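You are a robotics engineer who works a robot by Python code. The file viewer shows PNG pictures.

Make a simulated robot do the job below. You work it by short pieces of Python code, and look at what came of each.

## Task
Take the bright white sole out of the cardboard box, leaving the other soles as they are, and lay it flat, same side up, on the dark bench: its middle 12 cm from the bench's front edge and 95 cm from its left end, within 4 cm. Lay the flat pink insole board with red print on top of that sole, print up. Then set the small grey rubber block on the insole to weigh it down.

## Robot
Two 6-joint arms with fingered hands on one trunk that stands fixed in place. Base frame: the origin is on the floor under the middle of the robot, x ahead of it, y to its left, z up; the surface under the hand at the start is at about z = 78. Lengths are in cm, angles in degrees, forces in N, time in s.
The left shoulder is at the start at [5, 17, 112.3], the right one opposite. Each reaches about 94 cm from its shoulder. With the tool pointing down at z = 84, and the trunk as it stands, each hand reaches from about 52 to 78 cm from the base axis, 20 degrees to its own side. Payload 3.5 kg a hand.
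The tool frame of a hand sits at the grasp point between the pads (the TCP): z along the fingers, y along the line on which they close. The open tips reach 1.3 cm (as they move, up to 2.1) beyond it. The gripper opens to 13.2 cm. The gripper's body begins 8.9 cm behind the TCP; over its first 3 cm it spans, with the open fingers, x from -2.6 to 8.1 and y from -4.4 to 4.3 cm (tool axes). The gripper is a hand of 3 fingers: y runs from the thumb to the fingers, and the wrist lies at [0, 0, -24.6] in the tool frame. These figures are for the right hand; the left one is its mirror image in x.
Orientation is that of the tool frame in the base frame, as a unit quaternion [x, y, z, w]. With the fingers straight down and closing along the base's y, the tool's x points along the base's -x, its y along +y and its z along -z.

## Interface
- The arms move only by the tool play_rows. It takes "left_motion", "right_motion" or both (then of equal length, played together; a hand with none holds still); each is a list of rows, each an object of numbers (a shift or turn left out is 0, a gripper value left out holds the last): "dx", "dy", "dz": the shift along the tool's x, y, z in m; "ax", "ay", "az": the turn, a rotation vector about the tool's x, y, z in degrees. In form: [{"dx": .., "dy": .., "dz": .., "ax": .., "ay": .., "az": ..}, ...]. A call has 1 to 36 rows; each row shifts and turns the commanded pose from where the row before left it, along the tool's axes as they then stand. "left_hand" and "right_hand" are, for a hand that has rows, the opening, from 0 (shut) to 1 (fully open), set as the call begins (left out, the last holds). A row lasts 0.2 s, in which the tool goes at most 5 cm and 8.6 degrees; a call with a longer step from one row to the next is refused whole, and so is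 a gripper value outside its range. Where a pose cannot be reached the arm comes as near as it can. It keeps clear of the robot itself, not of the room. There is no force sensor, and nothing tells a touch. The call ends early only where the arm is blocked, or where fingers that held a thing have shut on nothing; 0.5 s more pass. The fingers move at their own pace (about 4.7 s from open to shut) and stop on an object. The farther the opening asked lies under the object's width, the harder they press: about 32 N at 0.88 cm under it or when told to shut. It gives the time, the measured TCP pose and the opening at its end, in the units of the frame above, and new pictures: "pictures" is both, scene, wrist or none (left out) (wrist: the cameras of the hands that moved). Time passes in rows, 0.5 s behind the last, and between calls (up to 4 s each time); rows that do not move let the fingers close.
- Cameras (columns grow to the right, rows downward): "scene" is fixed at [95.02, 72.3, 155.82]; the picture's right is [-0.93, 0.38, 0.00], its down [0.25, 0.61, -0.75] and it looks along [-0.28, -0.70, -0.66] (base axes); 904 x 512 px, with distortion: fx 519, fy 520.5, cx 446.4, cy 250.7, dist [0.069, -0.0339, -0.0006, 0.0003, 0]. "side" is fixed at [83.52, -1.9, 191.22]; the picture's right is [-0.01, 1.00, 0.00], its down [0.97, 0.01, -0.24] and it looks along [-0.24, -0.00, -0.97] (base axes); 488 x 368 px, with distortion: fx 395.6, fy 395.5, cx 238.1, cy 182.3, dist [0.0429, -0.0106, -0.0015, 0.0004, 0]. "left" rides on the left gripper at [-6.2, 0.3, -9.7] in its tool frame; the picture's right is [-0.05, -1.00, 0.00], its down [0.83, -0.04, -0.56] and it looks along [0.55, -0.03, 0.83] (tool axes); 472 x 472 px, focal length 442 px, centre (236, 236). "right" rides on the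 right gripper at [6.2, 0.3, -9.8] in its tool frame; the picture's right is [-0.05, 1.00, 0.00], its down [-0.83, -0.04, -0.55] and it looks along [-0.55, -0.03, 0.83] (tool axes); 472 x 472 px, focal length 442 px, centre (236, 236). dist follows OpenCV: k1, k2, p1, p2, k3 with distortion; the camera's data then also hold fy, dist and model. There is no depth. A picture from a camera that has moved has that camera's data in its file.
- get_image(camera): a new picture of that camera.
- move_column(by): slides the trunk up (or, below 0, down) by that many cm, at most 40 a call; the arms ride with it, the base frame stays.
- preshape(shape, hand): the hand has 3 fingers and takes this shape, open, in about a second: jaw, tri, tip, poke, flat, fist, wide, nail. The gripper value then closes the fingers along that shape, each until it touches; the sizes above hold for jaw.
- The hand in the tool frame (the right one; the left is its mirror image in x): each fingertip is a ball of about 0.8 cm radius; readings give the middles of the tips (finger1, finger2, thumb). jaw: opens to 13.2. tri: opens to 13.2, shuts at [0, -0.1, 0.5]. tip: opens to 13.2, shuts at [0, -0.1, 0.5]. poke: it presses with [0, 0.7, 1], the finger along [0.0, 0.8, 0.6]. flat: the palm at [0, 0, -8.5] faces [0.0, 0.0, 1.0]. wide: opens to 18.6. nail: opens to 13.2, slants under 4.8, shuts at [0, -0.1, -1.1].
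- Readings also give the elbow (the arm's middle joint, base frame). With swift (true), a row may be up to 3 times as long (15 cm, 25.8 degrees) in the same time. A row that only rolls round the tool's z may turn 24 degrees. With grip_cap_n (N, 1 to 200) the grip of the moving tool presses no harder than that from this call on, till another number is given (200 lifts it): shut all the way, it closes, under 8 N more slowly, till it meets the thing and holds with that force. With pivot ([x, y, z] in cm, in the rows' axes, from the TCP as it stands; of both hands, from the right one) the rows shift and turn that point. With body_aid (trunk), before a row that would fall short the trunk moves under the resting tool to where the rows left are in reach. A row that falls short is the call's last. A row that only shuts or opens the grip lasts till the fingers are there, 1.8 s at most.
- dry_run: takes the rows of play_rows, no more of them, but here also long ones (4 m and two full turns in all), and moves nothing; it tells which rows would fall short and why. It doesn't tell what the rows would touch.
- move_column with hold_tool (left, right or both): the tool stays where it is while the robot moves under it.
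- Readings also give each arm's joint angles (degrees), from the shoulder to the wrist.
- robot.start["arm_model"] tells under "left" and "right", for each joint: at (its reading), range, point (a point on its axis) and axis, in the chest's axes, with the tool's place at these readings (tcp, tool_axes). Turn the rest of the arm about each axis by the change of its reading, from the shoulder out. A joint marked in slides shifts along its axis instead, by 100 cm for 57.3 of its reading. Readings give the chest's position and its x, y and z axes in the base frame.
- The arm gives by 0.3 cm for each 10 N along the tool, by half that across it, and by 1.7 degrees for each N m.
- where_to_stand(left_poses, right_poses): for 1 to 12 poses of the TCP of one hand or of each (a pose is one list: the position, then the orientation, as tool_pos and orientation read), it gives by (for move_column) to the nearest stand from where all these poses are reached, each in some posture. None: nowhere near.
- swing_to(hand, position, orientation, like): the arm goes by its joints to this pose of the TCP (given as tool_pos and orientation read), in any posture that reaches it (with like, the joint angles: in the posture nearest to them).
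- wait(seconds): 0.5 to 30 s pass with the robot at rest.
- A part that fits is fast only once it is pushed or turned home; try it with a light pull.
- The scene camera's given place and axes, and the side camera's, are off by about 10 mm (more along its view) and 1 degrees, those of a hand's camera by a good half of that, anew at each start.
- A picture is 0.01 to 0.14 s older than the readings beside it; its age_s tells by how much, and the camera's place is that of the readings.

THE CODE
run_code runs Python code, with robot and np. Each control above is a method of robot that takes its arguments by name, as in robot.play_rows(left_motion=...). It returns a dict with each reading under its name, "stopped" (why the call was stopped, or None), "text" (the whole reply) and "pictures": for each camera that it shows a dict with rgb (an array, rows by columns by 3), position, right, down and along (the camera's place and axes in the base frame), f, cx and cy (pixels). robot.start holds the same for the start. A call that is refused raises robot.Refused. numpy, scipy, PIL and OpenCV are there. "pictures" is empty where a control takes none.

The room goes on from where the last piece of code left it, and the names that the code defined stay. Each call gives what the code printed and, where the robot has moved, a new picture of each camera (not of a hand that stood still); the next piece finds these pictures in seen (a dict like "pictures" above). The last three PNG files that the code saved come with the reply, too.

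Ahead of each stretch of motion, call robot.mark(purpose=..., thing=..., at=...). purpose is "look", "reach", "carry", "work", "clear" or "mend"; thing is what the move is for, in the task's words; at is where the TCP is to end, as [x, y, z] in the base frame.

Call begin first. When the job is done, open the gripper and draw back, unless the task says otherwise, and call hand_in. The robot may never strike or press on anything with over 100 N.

Request:
begin()

```text
The code runs in /workdir/runs/start0.
clock: 0.0
left_tool_pos: [62.69, 18.63, 115.3]
left_orientation: [0.0, 1.0, 0.001, 0.004]
left_opening: 13.21
left_shape: jaw
left_fingertips: [[-1.26, 7.38, 0.5], [1.21, 7.43, 0.52], [0.0, -7.5, 0.38]]
left_joint angles: [2.0, 115.5, 0.0, 12.6, 0.1, -115.1, 88.1]
left_elbow: [54.0, 18.86, 135.6]
right_tool_pos: [56.84, -38.3, 108.08]
right_orientation: [0.0, 1.0, 0.002, 0.001]
right_opening: 13.18
right_shape: jaw
right_fingertips: [[1.23, 7.36, 0.46], [-1.25, 7.45, 0.51], [0.03, -7.4, 0.4]]
right_joint angles: [22.0, 110.1, 0.0, 10.1, -0.1, -110.1, -112.0]
right_elbow: [48.34, -34.4, 129.27]
trunk travel left (down, up): [-60.8, 10.2]
chest position: [-0.15, -0.28, 112.26]
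chest axes: [[1.0, -0.0002, 0.0012], [0.0002, 1.0, 0.0026], [-0.0012, -0.0026, 1.0]]
at 0 s; pictures: scene, right, left, side
```

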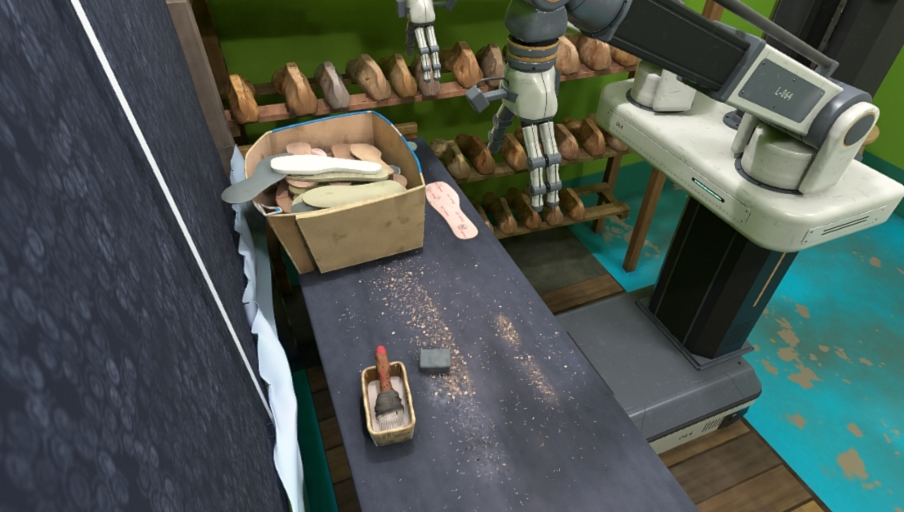

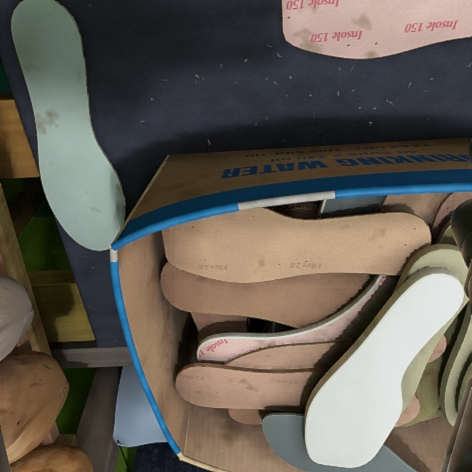

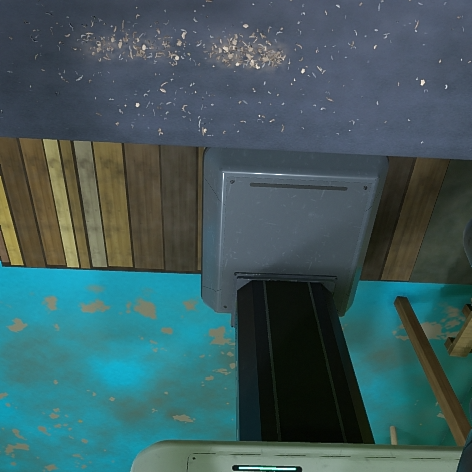

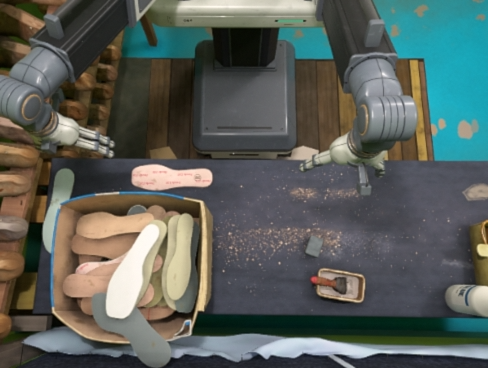

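```python
import cv2, json
from PIL import Image
S=robot.start
for k,v in S.items():
    if k not in('pictures','text'): print(k, v)
for c,p in S['pictures'].items():
    print(c,{k:v for k,v in p.items() if k!='rgb'})
def save(p,name,box=None,sc=2):
    im=p['rgb'] if isinstance(p,dict) else p
    im=np.asarray(im).astype(np.uint8)
    if box: im=im[box[1]:box[3],box[0]:box[2]]
    im=cv2.resize(im,None,fx=sc,fy=sc,interpolation=cv2.INTER_CUBIC)
    Image.fromarray(im).save(name)
P0=S['pictures']
save(P0['scene'],'scene.png',sc=2)
save(P0['side'],'side.png',sc=3)
save(P0['right'],'right.png',sc=2)
```

```text
stopped None
clock 0.0
left_tool_pos [62.69, 18.63, 115.3]
left_orientation [0.0, 1.0, 0.001, 0.004]
left_opening 13.21
left_shape jaw
left_fingertips [[-1.26, 7.38, 0.5], [1.21, 7.43, 0.52], [0.0, -7.5, 0.38]]
left_joint angles [2.0, 115.5, 0.0, 12.6, 0.1, -115.1, 88.1]
left_elbow [54.0, 18.86, 135.6]
right_tool_pos [56.84, -38.3, 108.08]
right_orientation [0.0, 1.0, 0.002, 0.001]
right_opening 13.18
right_shape jaw
right_fingertips [[1.23, 7.36, 0.46], [-1.25, 7.45, 0.51], [0.03, -7.4, 0.4]]
right_joint angles [22.0, 110.1, 0.0, 10.1, -0.1, -110.1, -112.0]
right_elbow [48.34, -34.4, 129.27]
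trunk travel left (down, up) [-60.8, 10.2]
chest position [-0.15, -0.28, 112.26]
chest axes [[1.0, -0.0002, 0.0012], [0.0002, 1.0, 0.0026], [-0.0012, -0.0026, 1.0]]
arm_model {'left': {'at': [1.96, 115.55, 0.0, 12.61, 0.05, -115.14, 88.06], 'range': [[-107.0, 107.0], [38.0, 138.0], [0.0, 0.0], [0.0, 16.0], [-164.0, 164.0], [-115.0, 115.0], [-172.0, 172.0]], 'point': [[5.12, 17.25, -13.02], [5.13, 17.29, -0.02], [32.2, 18.25, 12.88], [53.85, 19.01, 23.21], [53.85, 19.01, 23.21], [62.87, 19.33, 27.51], [62.91, 19.31, 21.01]], 'axis': [[0.0012, 0.0026, 1.0], [0.0342, -0.9994, 0.0025], [0.0, 0.0, 0.0], [0.9022, 0.032, 0.4301], [-0.9022, -0.032, -0.4301], [0.0338, -0.9994, 0.0034], [-0.006, 0.0032, 1.0]], 'slides': [False, False, False, True, False, False, False], 'tcp': [63.02, 19.25, 2.87], 'tool_axes': [[-1.0, 0.0, -0.006], [0.0001, 1.0, -0.0032], [0.006, -0.0032, -1.0]]}, 'right': {'at': [21.96, 110.13, 0.0, 10.12, -0.09, -110.11, -111.98], 'range': [[-107.0, 107.0], [38.0, 138.0], [0.0, 0.0], [0.0, 16.0], [-164.0, 164.0], [-115.0, 115.0], [-172.0, 172.0]], 'point': [[5.12, -16.75, -12.93], [5.13, -16.71, 0.07], [31.27, -27.22, 10.39], [48.39, -34.1, 17.15], [48.39, -34.1, 17.15], [57.1, -37.6, 20.59], [57.1, -37.63, 14.09]], 'axis': [[-0.0012, -0.0026, -1.0], [-0.3739, -0.9275, 0.0028], [0.0, 0.0, 0.0], [0.8712, -0.3502, 0.3441], [0.8712, -0.3502, 0.3441], [-0.3744, -0.9273, 0.0044], [-0.0014, -0.0041, -1.0]], 'slides': [False, False, False, True, False, False, False], 'tcp': [57.07, -37.7, -4.04], 'tool_axes': [[-1.0, 0.0002, 0.0014], [0.0002, 1.0, -0.0041], [-0.0014, -0.0041, -1.0]]}}
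scene {'position': array([ 95.02,  72.3 , 155.82]), 'right': array([-0.9265,  0.3762,  0.    ]), 'down': array([ 0.2485,  0.6121, -0.7507]), 'along': array([-0.2824, -0.6956, -0.6606]), 'f': 519.0, 'cx': 446.4, 'cy': 250.7, 'fy': 520.5, 'dist': array([ 0.069 , -0.0339, -0.0006,  0.0003,  0.    ]), 'model': 'radial', 'age_s': 0.045}
right {'position': array([ 50.53, -38.03, 117.82]), 'right': array([0.0525, 0.9986, 0.0011]), 'down': array([ 0.8297, -0.0442,  0.5564]), 'along': array([ 0.5557, -0.0283, -0.8308]), 'f': 442.3, 'cx': 236.0, 'cy': 236.0, 'age_s': 0.034}
left {'position': array([ 68.9 ,  18.97, 124.96]), 'right': array([ 5.130e-02, -9.987e-01, -8.000e-04]), 'down': array([-0.8347, -0.0434,  0.5491]), 'along': array([-0.5483, -0.0275, -0.8358]), 'f': 442.3, 'cx': 236.0, 'cy': 236.0, 'age_s': 0.036}
side {'position': array([ 83.52,  -1.9 , 191.22]), 'right': array([-0.0067,  1.    ,  0.    ]), 'down': array([ 0.9718,  0.0065, -0.2355]), 'along': array([-0.2355, -0.0016, -0.9719]), 'f': 395.6, 'cx': 238.1, 'cy': 182.3, 'fy': 395.5, 'dist': array([ 0.0429, -0.0106, -0.0015,  0.0004,  0.    ]), 'model': 'radial', 'age_s': 0.045}
at 0 s; pictures: scene.png, side.png, right.png
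```

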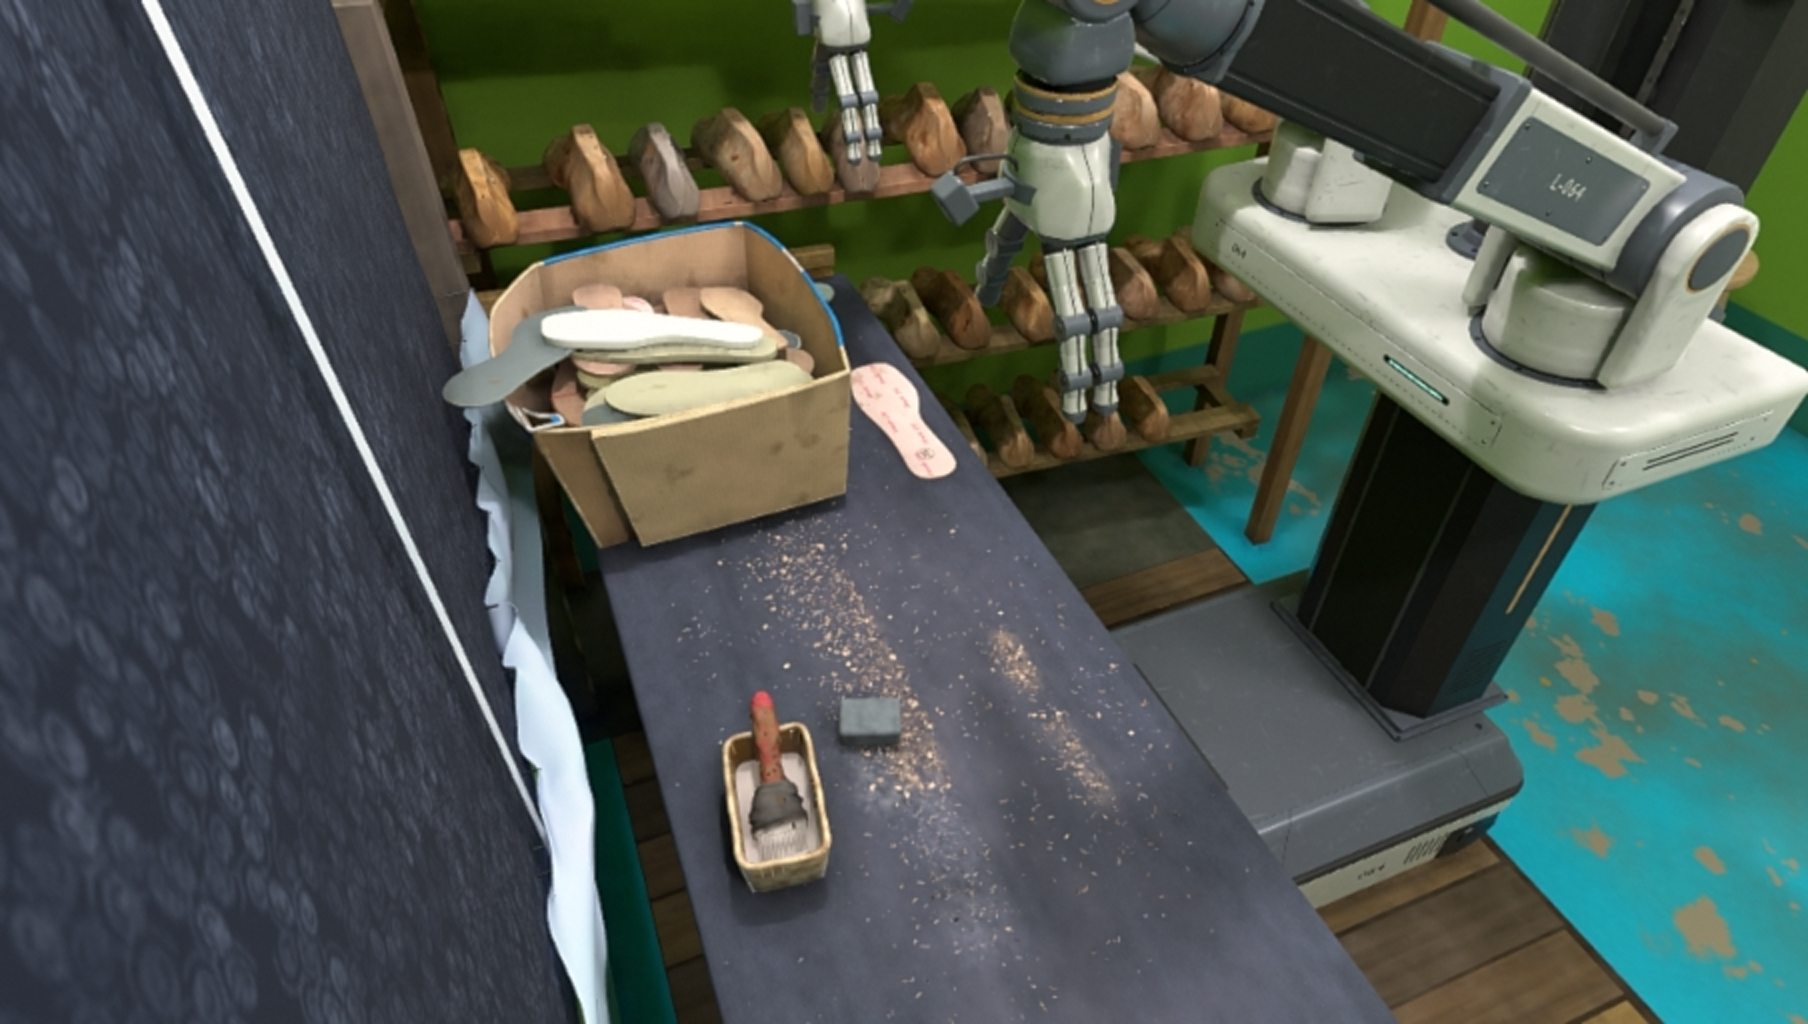

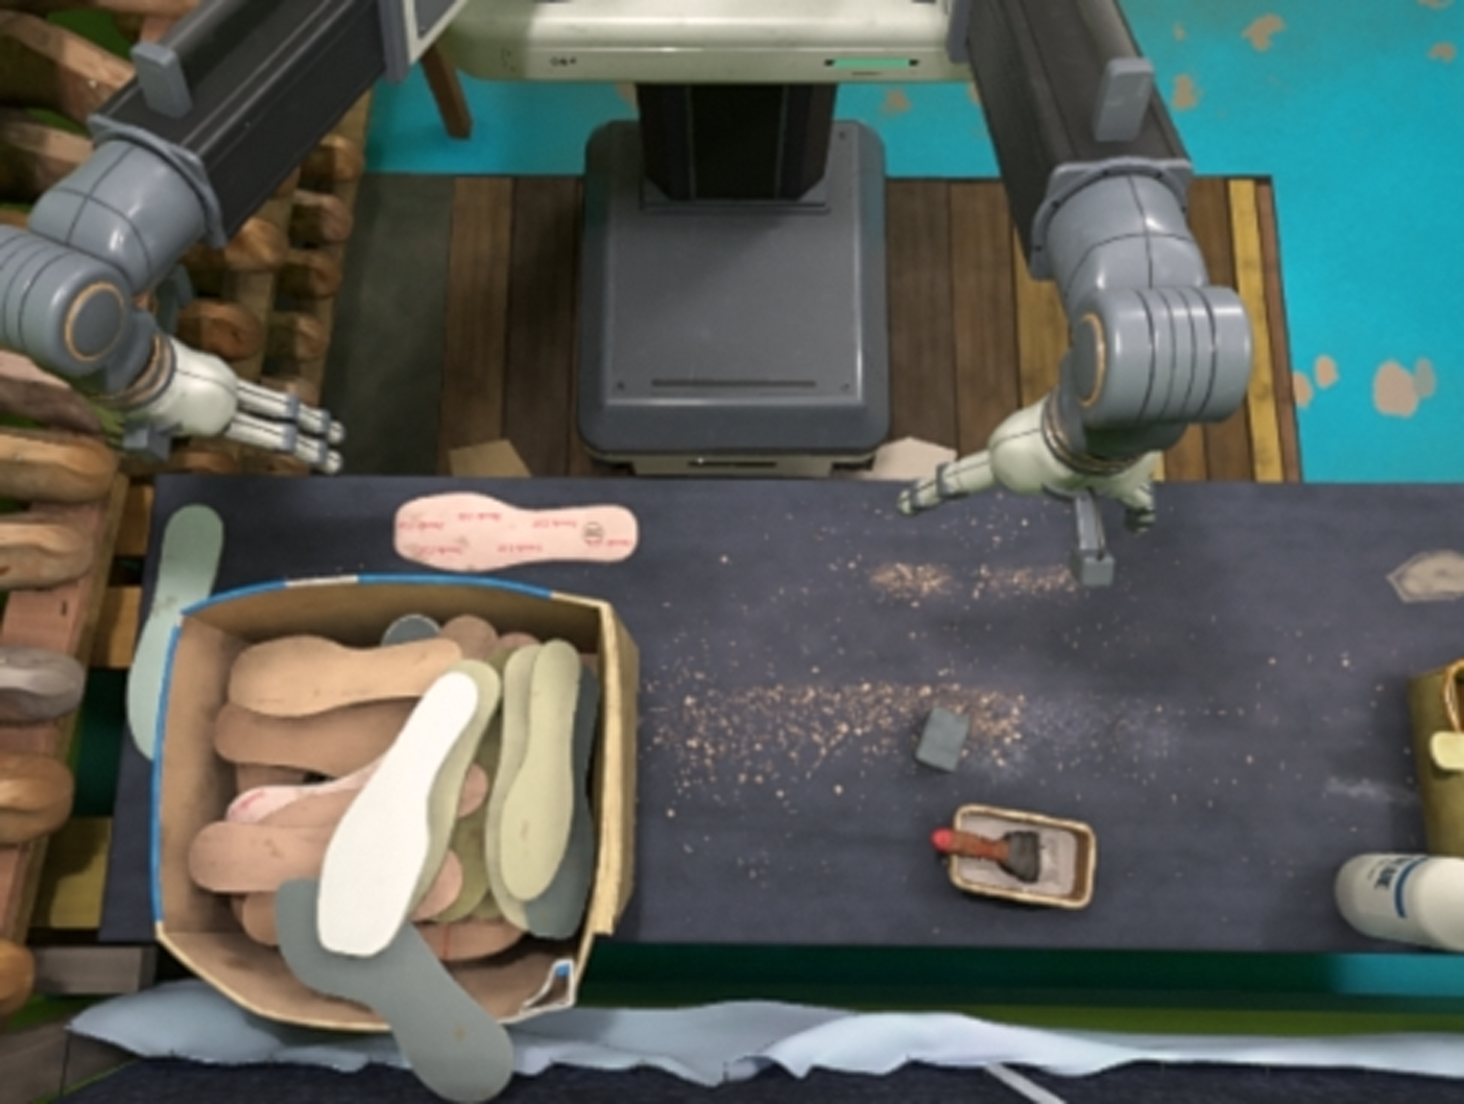

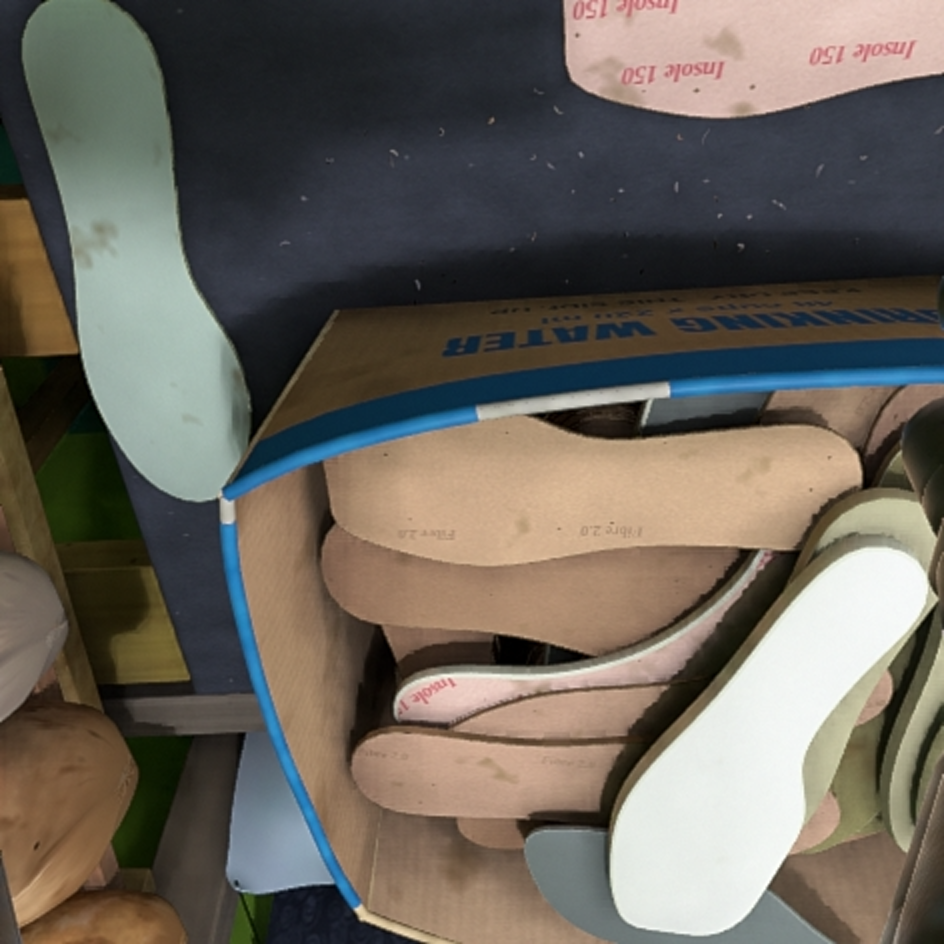

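```python
from scipy.spatial.transform import Rotation as Rot
def camK(p):
    return np.array([[p['f'],0,p['cx']],[0,p.get('fy',p['f']),p['cy']],[0,0,1.]]), np.array(p.get('dist',np.zeros(5)),float)
def camR(p): 
    M=np.array([p['right'],p['down'],p['along']],float).T
    u,s,vt=np.linalg.svd(M); return u@vt
def ray(p,uv):
    K,d=camK(p); uv=np.array(uv,float).reshape(-1,1,2)
    n=cv2.undistortPoints(uv,K,d).reshape(-1,2)
    r=np.c_[n,np.ones(len(n))]@camR(p).T
    return r/np.linalg.norm(r,axis=1)[:,None]
def onz(p,uv,z):
    r=ray(p,uv); o=np.array(p['position'],float)
    return o+r*((z-o[2])/r[:,2])[:,None]
def proj(p,X):
    K,d=camK(p); X=np.array(X,float).reshape(-1,3)
    c=(X-np.array(p['position']))@camR(p)
    return cv2.projectPoints(c,np.zeros(3),np.zeros(3),K,d)[0].reshape(-1,2)
def tri(obs):
    A=np.zeros((3,3));b=np.zeros(3)
    for p,uv in obs:
        r=ray(p,uv)[0];M=np.eye(3)-np.outer(r,r);A+=M;b+=M@np.array(p['position'])
    X=np.linalg.solve(A,b)
    return X,[np.round(proj(p,X)[0]-uv,1) for p,uv in obs]
def zoom(p,name,box,sc,step=10,pts=None):
    im=np.asarray(p['rgb']).astype(np.uint8)[box[1]:box[3],box[0]:box[2]]
    im=cv2.resize(im,None,fx=sc,fy=sc,interpolation=cv2.INTER_CUBIC).copy()
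    for u in range((box[0]//step+1)*step,box[2],step):
        x=int((u-box[0]+.5)*sc); cv2.line(im,(x,0),(x,8),(255,255,0),1); cv2.putText(im,str(u),(x-12,20),0,.4,(255,255,0),1)
    for v in range((box[1]//step+1)*step,box[3],step):
        y=int((v-box[1]+.5)*sc); cv2.line(im,(0,y),(8,y),(255,255,0),1); cv2.putText(im,str(v),(10,y+4),0,.4,(255,255,0),1)
    if pts is not None:
        for q in pts:
            cv2.circle(im,(int((q[0]-box[0]+.5)*sc),int((q[1]-box[1]+.5)*sc)),2,(255,0,0),-1)
    Image.fromarray(im).save(name)
np.set_printoptions(precision=2,suppress=True,linewidth=160)
zoom(P0['scene'],'a.png',(210,100,490,280),6)
zoom(P0['side'],'b.png',(30,150,230,368),6)
zoom(P0['scene'],'c.png',(400,330,470,390),14)
sd=P0['side'];sc_=P0['scene']
print('front edge side',onz(sd,[(52,158),(250,159.5),(487,161)],78))
print('back edge side',onz(sd,[(33,313),(250,314),(440,316)],78))
print('front edge scene',onz(sc_,[(420,137),(555,315),(697,511)],78))
print('back edge scene',onz(sc_,[(299,275),(361,511)],78))
print('front edge left',onz(P0['left'],[(0,137),(236,148),(471,159)],78))
print('right end',onz(P0['right'],[(12,97),(40,180),(95,345)],78))
```

```text
front edge side [[ 49.08 -57.28  78.  ]
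 [ 49.06   1.42  78.  ]
 [ 49.23  70.95  78.  ]]
back edge side [[ 92.75 -57.11  78.  ]
 [ 92.89   1.39  78.  ]
 [ 92.76  52.41  78.  ]]
front edge scene [[ 49.71 -60.4   78.  ]
 [ 49.04  16.3   78.  ]
 [ 49.75  55.69  78.  ]]
back edge scene [[ 94.01 -14.24  78.  ]
 [ 94.28  37.94  78.  ]]
front edge left [[49.84 44.21 78.  ]
 [49.9  18.03 78.  ]
 [49.96 -8.78 78.  ]]
right end [[ 61.15 -58.61  78.  ]
 [ 69.4  -58.57  78.  ]
 [ 93.18 -58.54  78.  ]]
at 0 s; pictures: a.png, b.png, c.png
```

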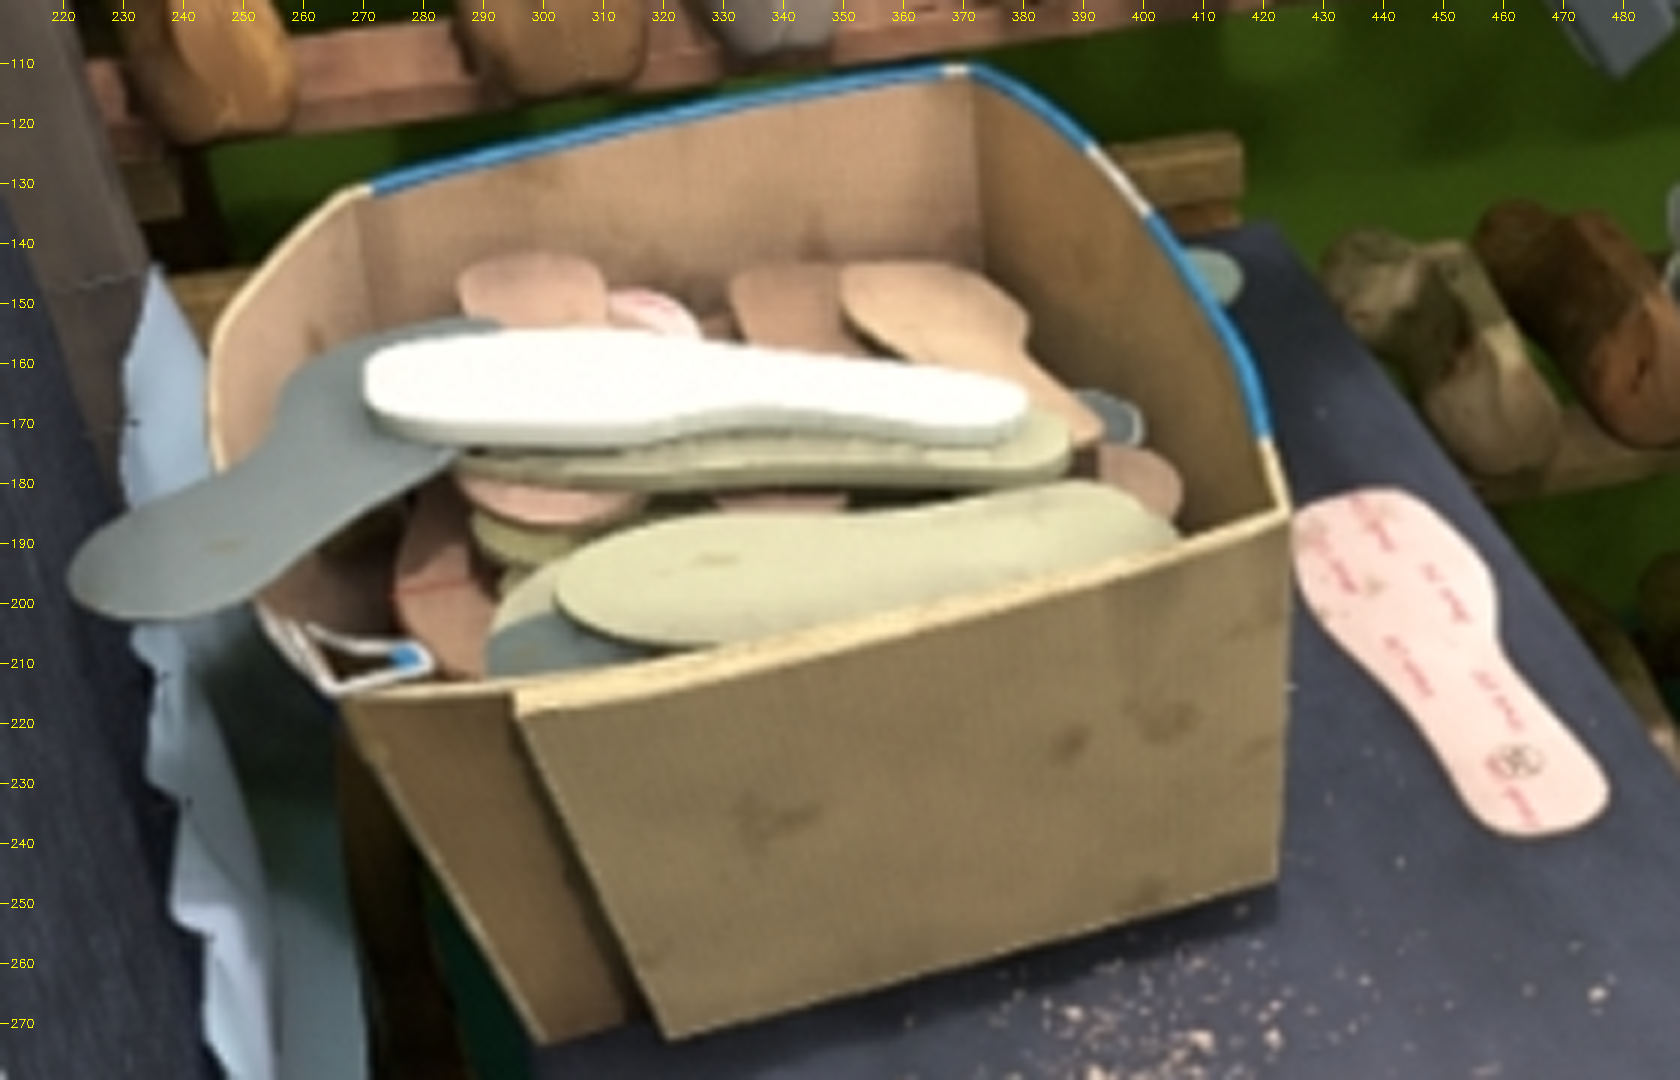

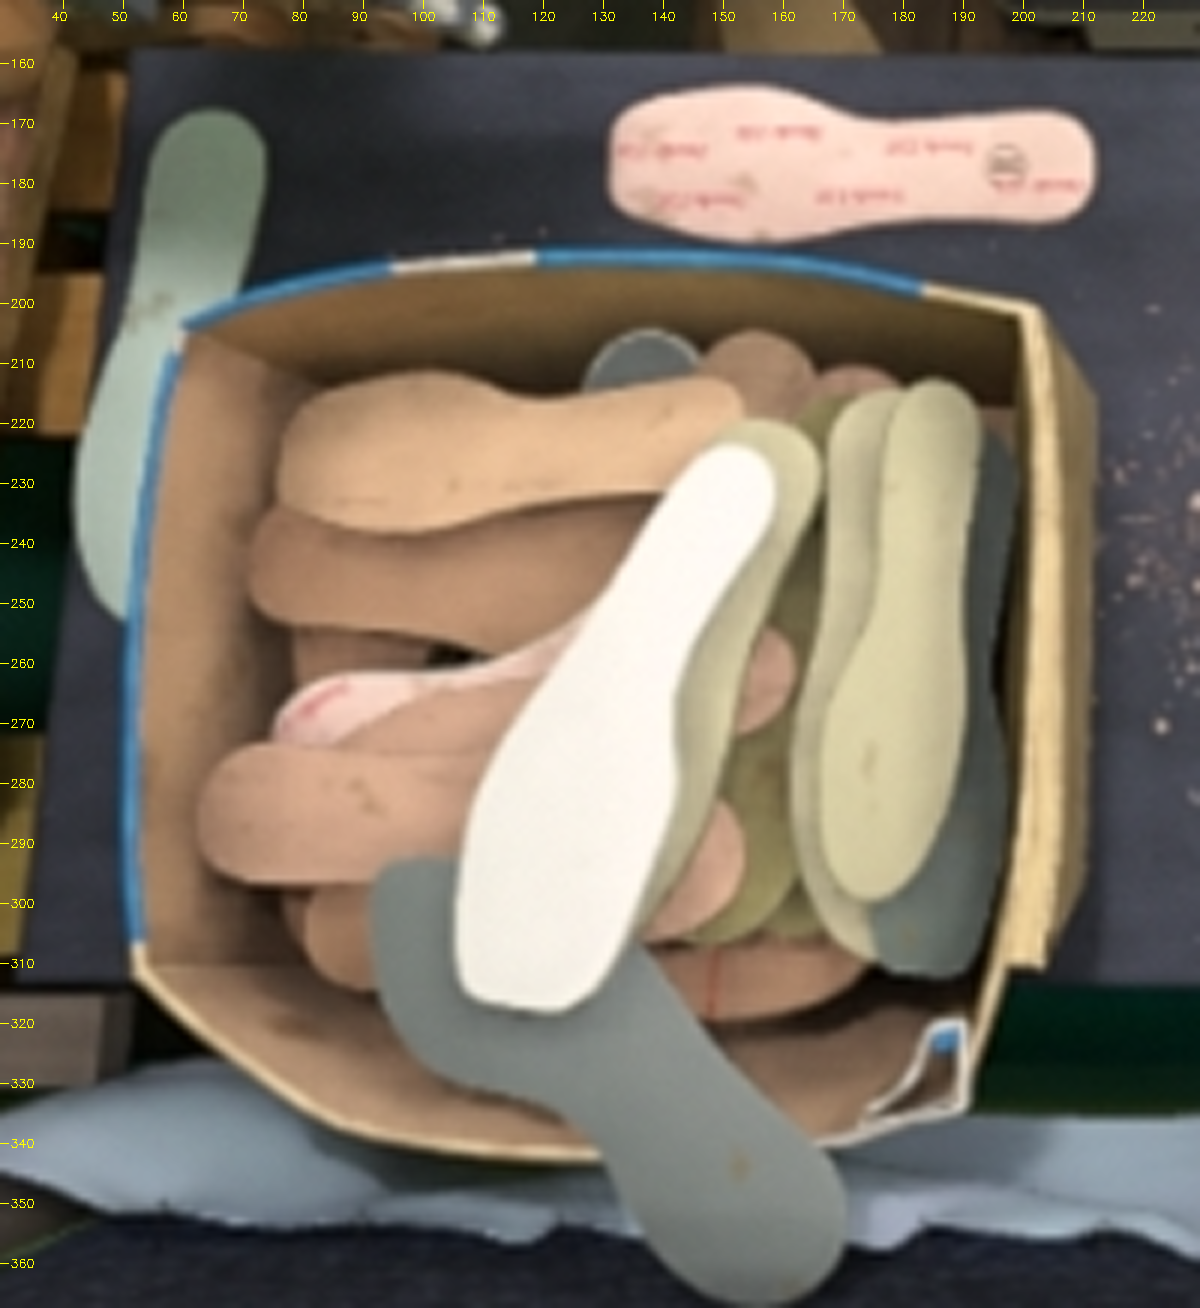

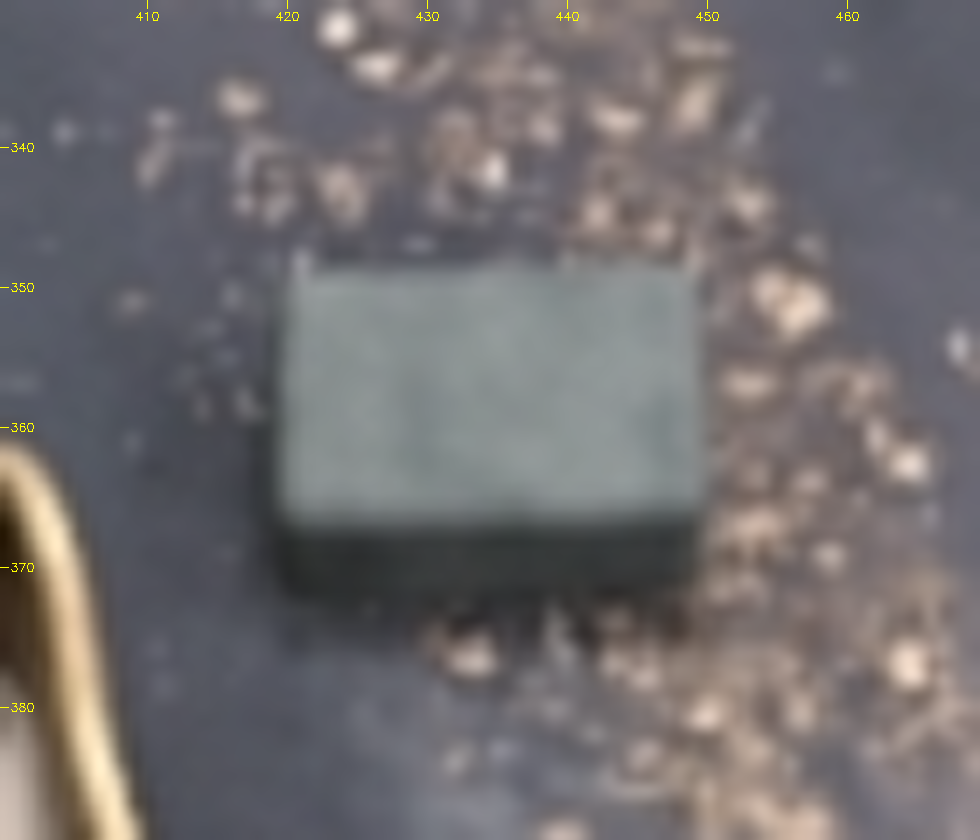

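```python
rt=P0['right'];lf=P0['left']
def outline(p,seed,test,up=4):
    im=cv2.resize(np.asarray(p['rgb']).astype(np.uint8),None,fx=up,fy=up,interpolation=cv2.INTER_CUBIC).astype(int)
    m=test(im[...,0],im[...,1],im[...,2]).astype(np.uint8)
    m=cv2.morphologyEx(m,cv2.MORPH_OPEN,np.ones((up+1,up+1),np.uint8))
    n,l=cv2.connectedComponents(m)
    mm=(l==l[int(seed[1]*up),int(seed[0]*up)]).astype(np.uint8)
    c=max(cv2.findContours(mm,cv2.RETR_EXTERNAL,cv2.CHAIN_APPROX_NONE)[0],key=len).reshape(-1,2)
    return (c+.5)/up-.5
print(sd['rgb'][280,125],rt['rgb'][380,370],sc_['rgb'][162,310],sc_['rgb'][172,310],sd['rgb'][180,160],sc_['rgb'][205,447])
ws_sd=outline(sd,(125,280),lambda r,g,b:(b>190)&(g>200))
ws_rt=outline(rt,(370,380),lambda r,g,b:(b>185)&(g>190))
ws_sc=outline(sc_,(310,162),lambda r,g,b:(b>228)&(g>232))
in_sd=outline(sd,(160,178),lambda r,g,b:(r>165))
in_sc=outline(sc_,(447,205),lambda r,g,b:(r>170)&(b>140))
zoom(rt,'a.png',(280,230,472,472),5,pts=ws_rt[::20])
zoom(sc_,'b.png',(250,130,490,260),6,pts=np.r_[ws_sc[::12],in_sc[::12]])
import matplotlib
```

```text
[251 245 235] [238 243 240] [255 254 250] [204 201 184] [247 209 191] [254 231 217]
Traceback (most recent call last):
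  File "code3", line 19, in <module>
    import matplotlib
ModuleNotFoundError: No module named 'matplotlib'
at 0 s; pictures: a.png, b.png
```

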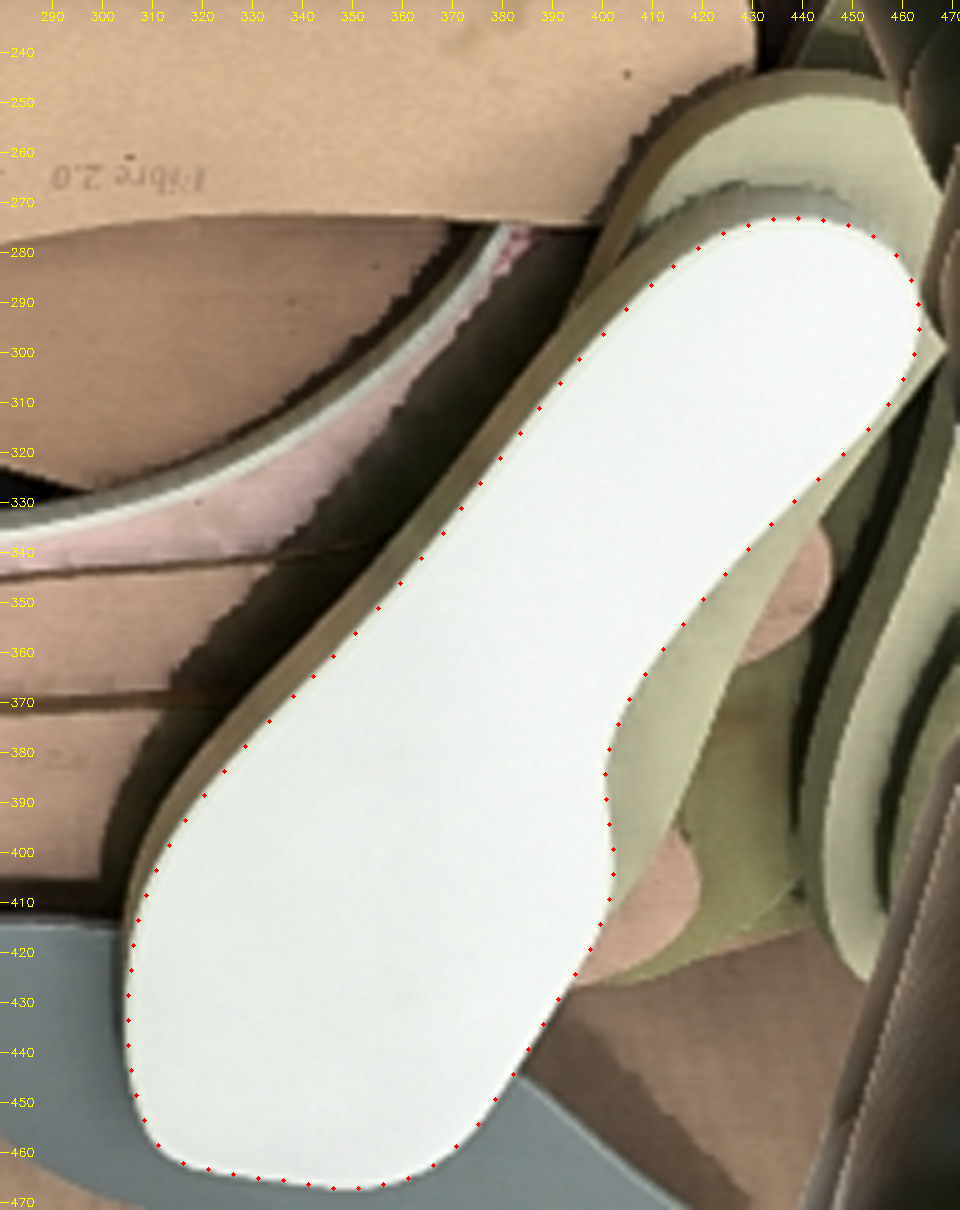

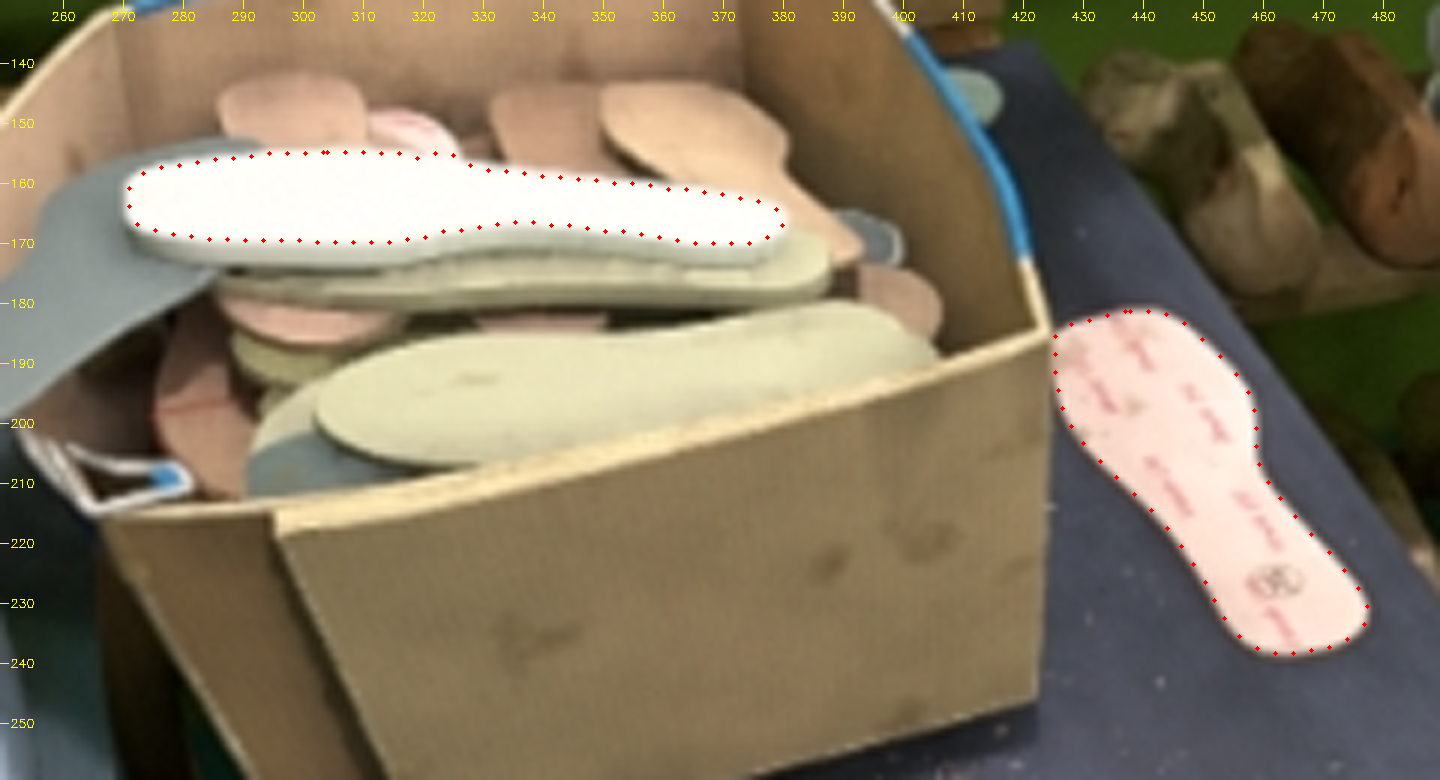

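```python
from scipy.spatial import cKDTree
from scipy.optimize import least_squares
def plot(name,sets,xr,yr,sc=30):
    # top view: picture right=+y, down=+x
    im=np.full((int((xr[1]-xr[0])*sc),int((yr[1]-yr[0])*sc),3),255,np.uint8)
    for x in range(int(xr[0])+1,int(xr[1])+1):
        cv2.line(im,(0,int((x-xr[0])*sc)),(im.shape[1],int((x-xr[0])*sc)),(225,225,225),1)
        if x%2==0: cv2.putText(im,str(x),(0,int((x-xr[0])*sc)+4),0,.4,(0,0,0),1)
    for y in range(int(yr[0])+1,int(yr[1])+1):
        cv2.line(im,(int((y-yr[0])*sc),0),(int((y-yr[0])*sc),im.shape[0]),(225,225,225),1)
        if y%2==0: cv2.putText(im,str(y),(int((y-yr[0])*sc)-12,12),0,.4,(0,0,0),1)
    cols=[(255,0,0),(0,160,0),(0,0,255),(200,0,200),(0,180,180),(0,0,0),(255,140,0)]
    for s,c in zip(sets,cols):
        for q in s: cv2.circle(im,(int((q[1]-yr[0])*sc),int((q[0]-xr[0])*sc)),1 if len(s)>20 else 4,c,-1)
    Image.fromarray(im).save(name)
for z in np.arange(92,101,1.):
    a=onz(sd,ws_sd,z);b=onz(rt,ws_rt,z);c=onz(sc_,ws_sc,z)
    print(z,[np.r_[(s.min(0)+s.max(0))[:2]/2,(s.max(0)-s.min(0))[:2]] for s in (a,b,c)])
for s in (onz(sd,in_sd,78.2),onz(sc_,in_sc,78.2)): print(s.min(0),s.max(0))
def tips(R,h):
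    return np.array(R[h+'_tool_pos'])+Rot.from_quat(R[h+'_orientation']).apply(R[h+'_fingertips'])
T=np.r_[tips(S,'left'),tips(S,'right')]
print(proj(sc_,T),proj(sd,T))
zoom(sc_,'a.png',(390,20,590,230),6,pts=proj(sc_,T))
zoom(sd,'b.png',(20,110,140,170),8,pts=proj(sd,T))
zoom(sd,'c.png',(280,130,400,200),8,pts=proj(sd,T))
```

```text
92.0 [array([ 81.49, -27.64,  22.35,  11.73]), array([ 85.22, -27.44,  26.59,  11.69]), array([ 82.11, -33.09,  22.8 ,  13.51])]
93.0 [array([ 81.51, -27.38,  22.13,  11.61]), array([ 83.88, -27.85,  25.56,  11.24]), array([ 82.32, -31.44,  22.44,  13.3 ])]
94.0 [array([ 81.53, -27.13,  21.9 ,  11.49]), array([ 82.53, -28.26,  24.53,  10.78]), array([ 82.52, -29.79,  22.08,  13.09])]
95.0 [array([ 81.55, -26.87,  21.68,  11.38]), array([ 81.19, -28.67,  23.5 ,  10.33]), array([ 82.72, -28.13,  21.73,  12.88])]
96.0 [array([ 81.57, -26.61,  21.45,  11.26]), array([ 79.85, -29.08,  22.47,   9.88]), array([ 82.92, -26.48,  21.37,  12.67])]
97.0 [array([ 81.59, -26.35,  21.23,  11.14]), array([ 78.5 , -29.49,  21.44,   9.42]), array([ 83.13, -24.83,  21.01,  12.46])]
98.0 [array([ 81.61, -26.09,  21.  ,  11.02]), array([ 77.16, -29.9 ,  20.41,   8.97]), array([ 83.33, -23.18,  20.65,  12.24])]
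99.0 [array([ 81.63, -25.83,  20.78,  10.9 ]), array([ 75.82, -30.31,  19.38,   8.52]), array([ 83.53, -21.53,  20.3 ,  12.03])]
100.0 [array([ 81.65, -25.57,  20.55,  10.78]), array([ 74.47, -30.72,  18.35,   8.07]), array([ 83.73, -19.88,  19.94,  11.82])]
[ 50.75 -33.45  78.2 ] [58.44 -9.88 78.2 ]
[ 50.92 -36.18  78.2 ] [ 58.92 -11.58  78.2 ]
[[533.34 210.23]
 [550.02 206.39]
 [492.32 152.77]
 [435.84  82.48]
 [425.39  84.66]
 [408.67  58.71]] [[379.67 177.97]
 [378.91 166.04]
 [304.11 171.34]
 [107.57 147.71]
 [107.12 158.53]
 [ 39.14 152.22]]
at 0 s; pictures: a.png, b.png, c.png
```

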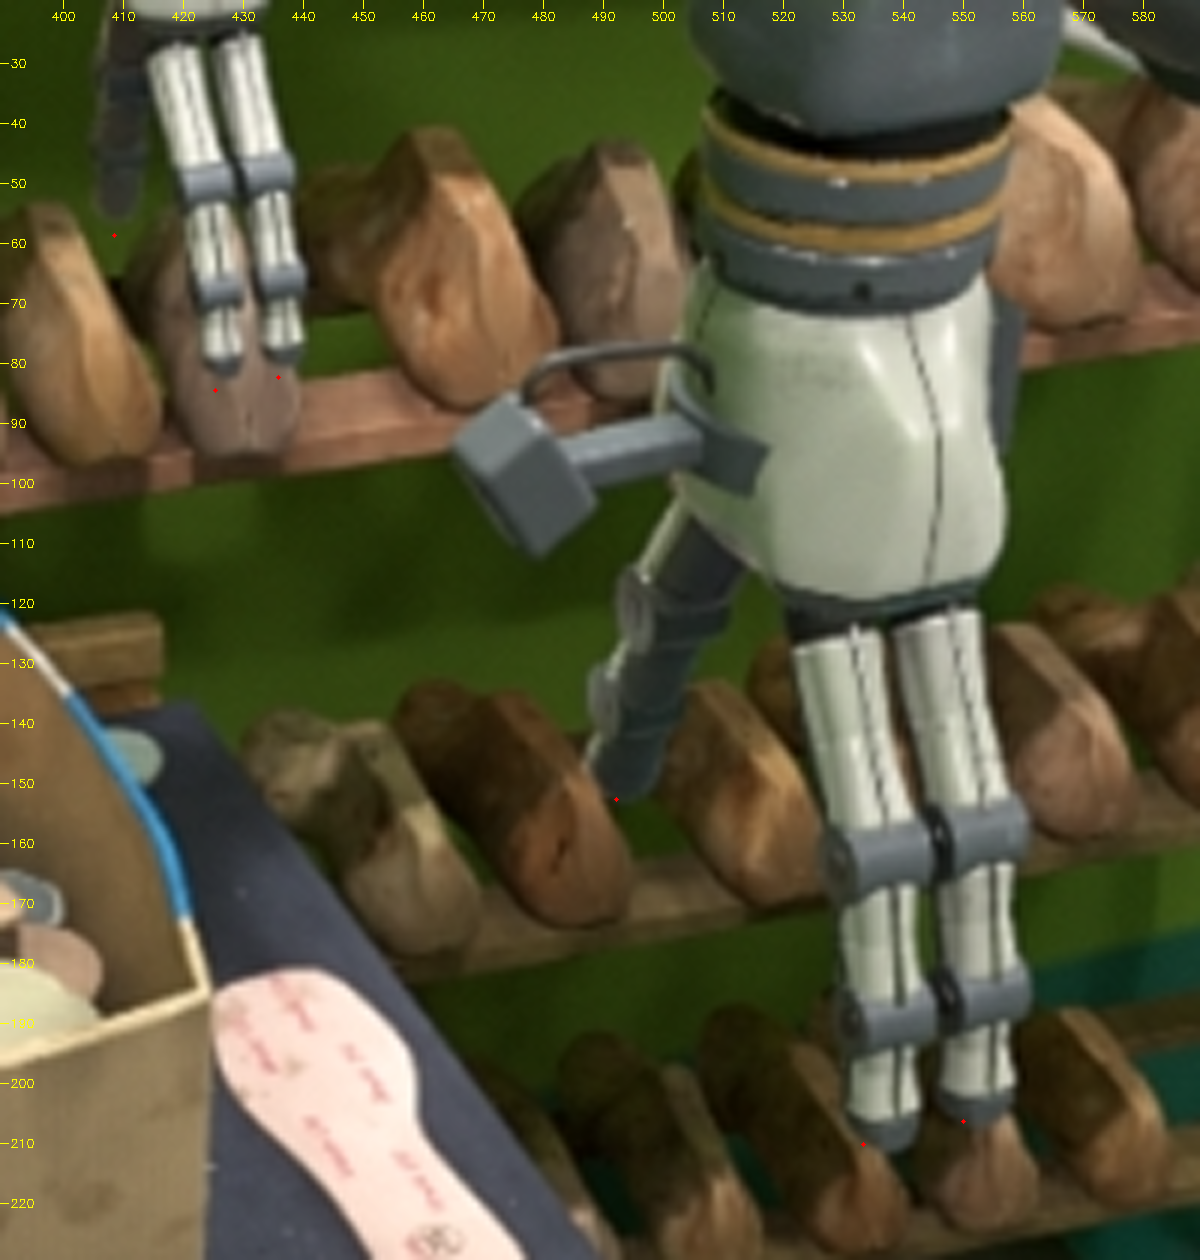

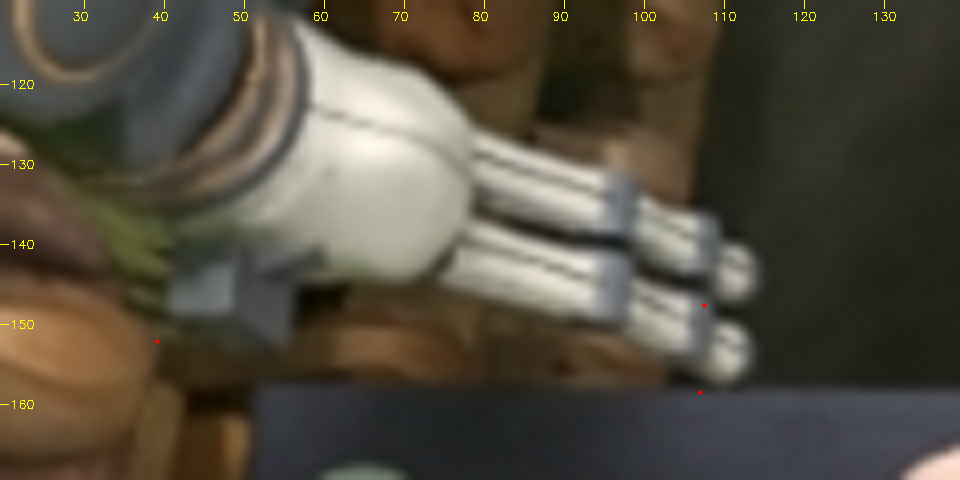

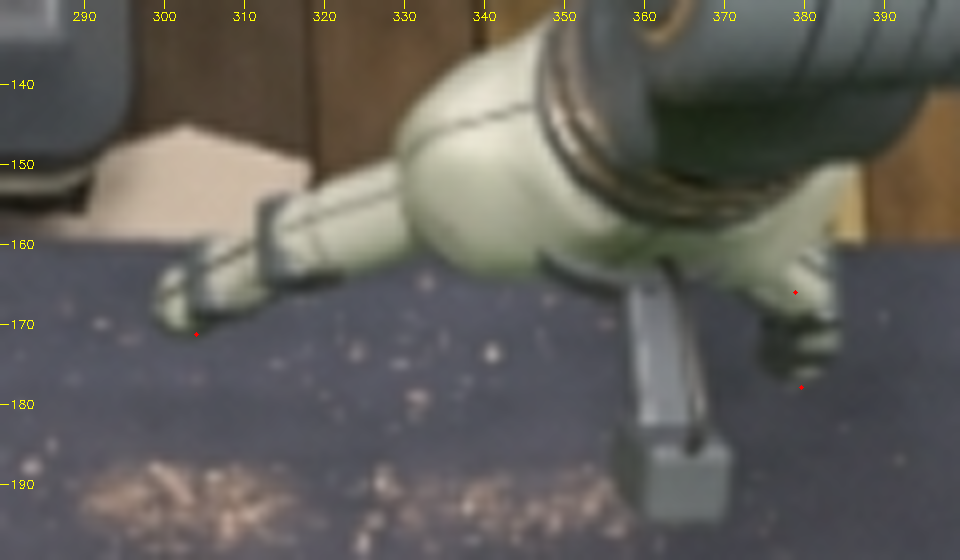

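```python
def ortho(p,z,xr,yr,sc=10):
    xs=xr[0]+(np.arange(int((xr[1]-xr[0])*sc))+.5)/sc; ys=yr[0]+(np.arange(int((yr[1]-yr[0])*sc))+.5)/sc
    X,Y=np.meshgrid(xs,ys,indexing='ij')
    Z=z(X,Y) if callable(z) else np.full_like(X,z)
    W=np.stack([X,Y,Z],-1).reshape(-1,3)
    c=(W-np.array(p['position']))@camR(p); K,d=camK(p)
    x=c[:,0]/c[:,2];y=c[:,1]/c[:,2];r2=x*x+y*y;k=1+d[0]*r2+d[1]*r2*r2
    u=K[0,0]*(x*k+2*d[2]*x*y+d[3]*(r2+2*x*x))+K[0,2]; v=K[1,1]*(y*k+d[2]*(r2+2*y*y)+2*d[3]*x*y)+K[1,2]
    u[(c[:,2]<0)|(r2>2)]=-10
    return cv2.remap(np.asarray(p['rgb']).astype(np.uint8),u.reshape(X.shape).astype(np.float32),v.reshape(X.shape).astype(np.float32),cv2.INTER_CUBIC)
ims=[ortho(p,78,(46,82),(-15,50),16) for p in (sd,sc_,lf)]
Image.fromarray(np.vstack([ims[0],ims[1],ims[2][:350]])).save('a.png')
```

```text
at 0 s; pictures: a.png
```

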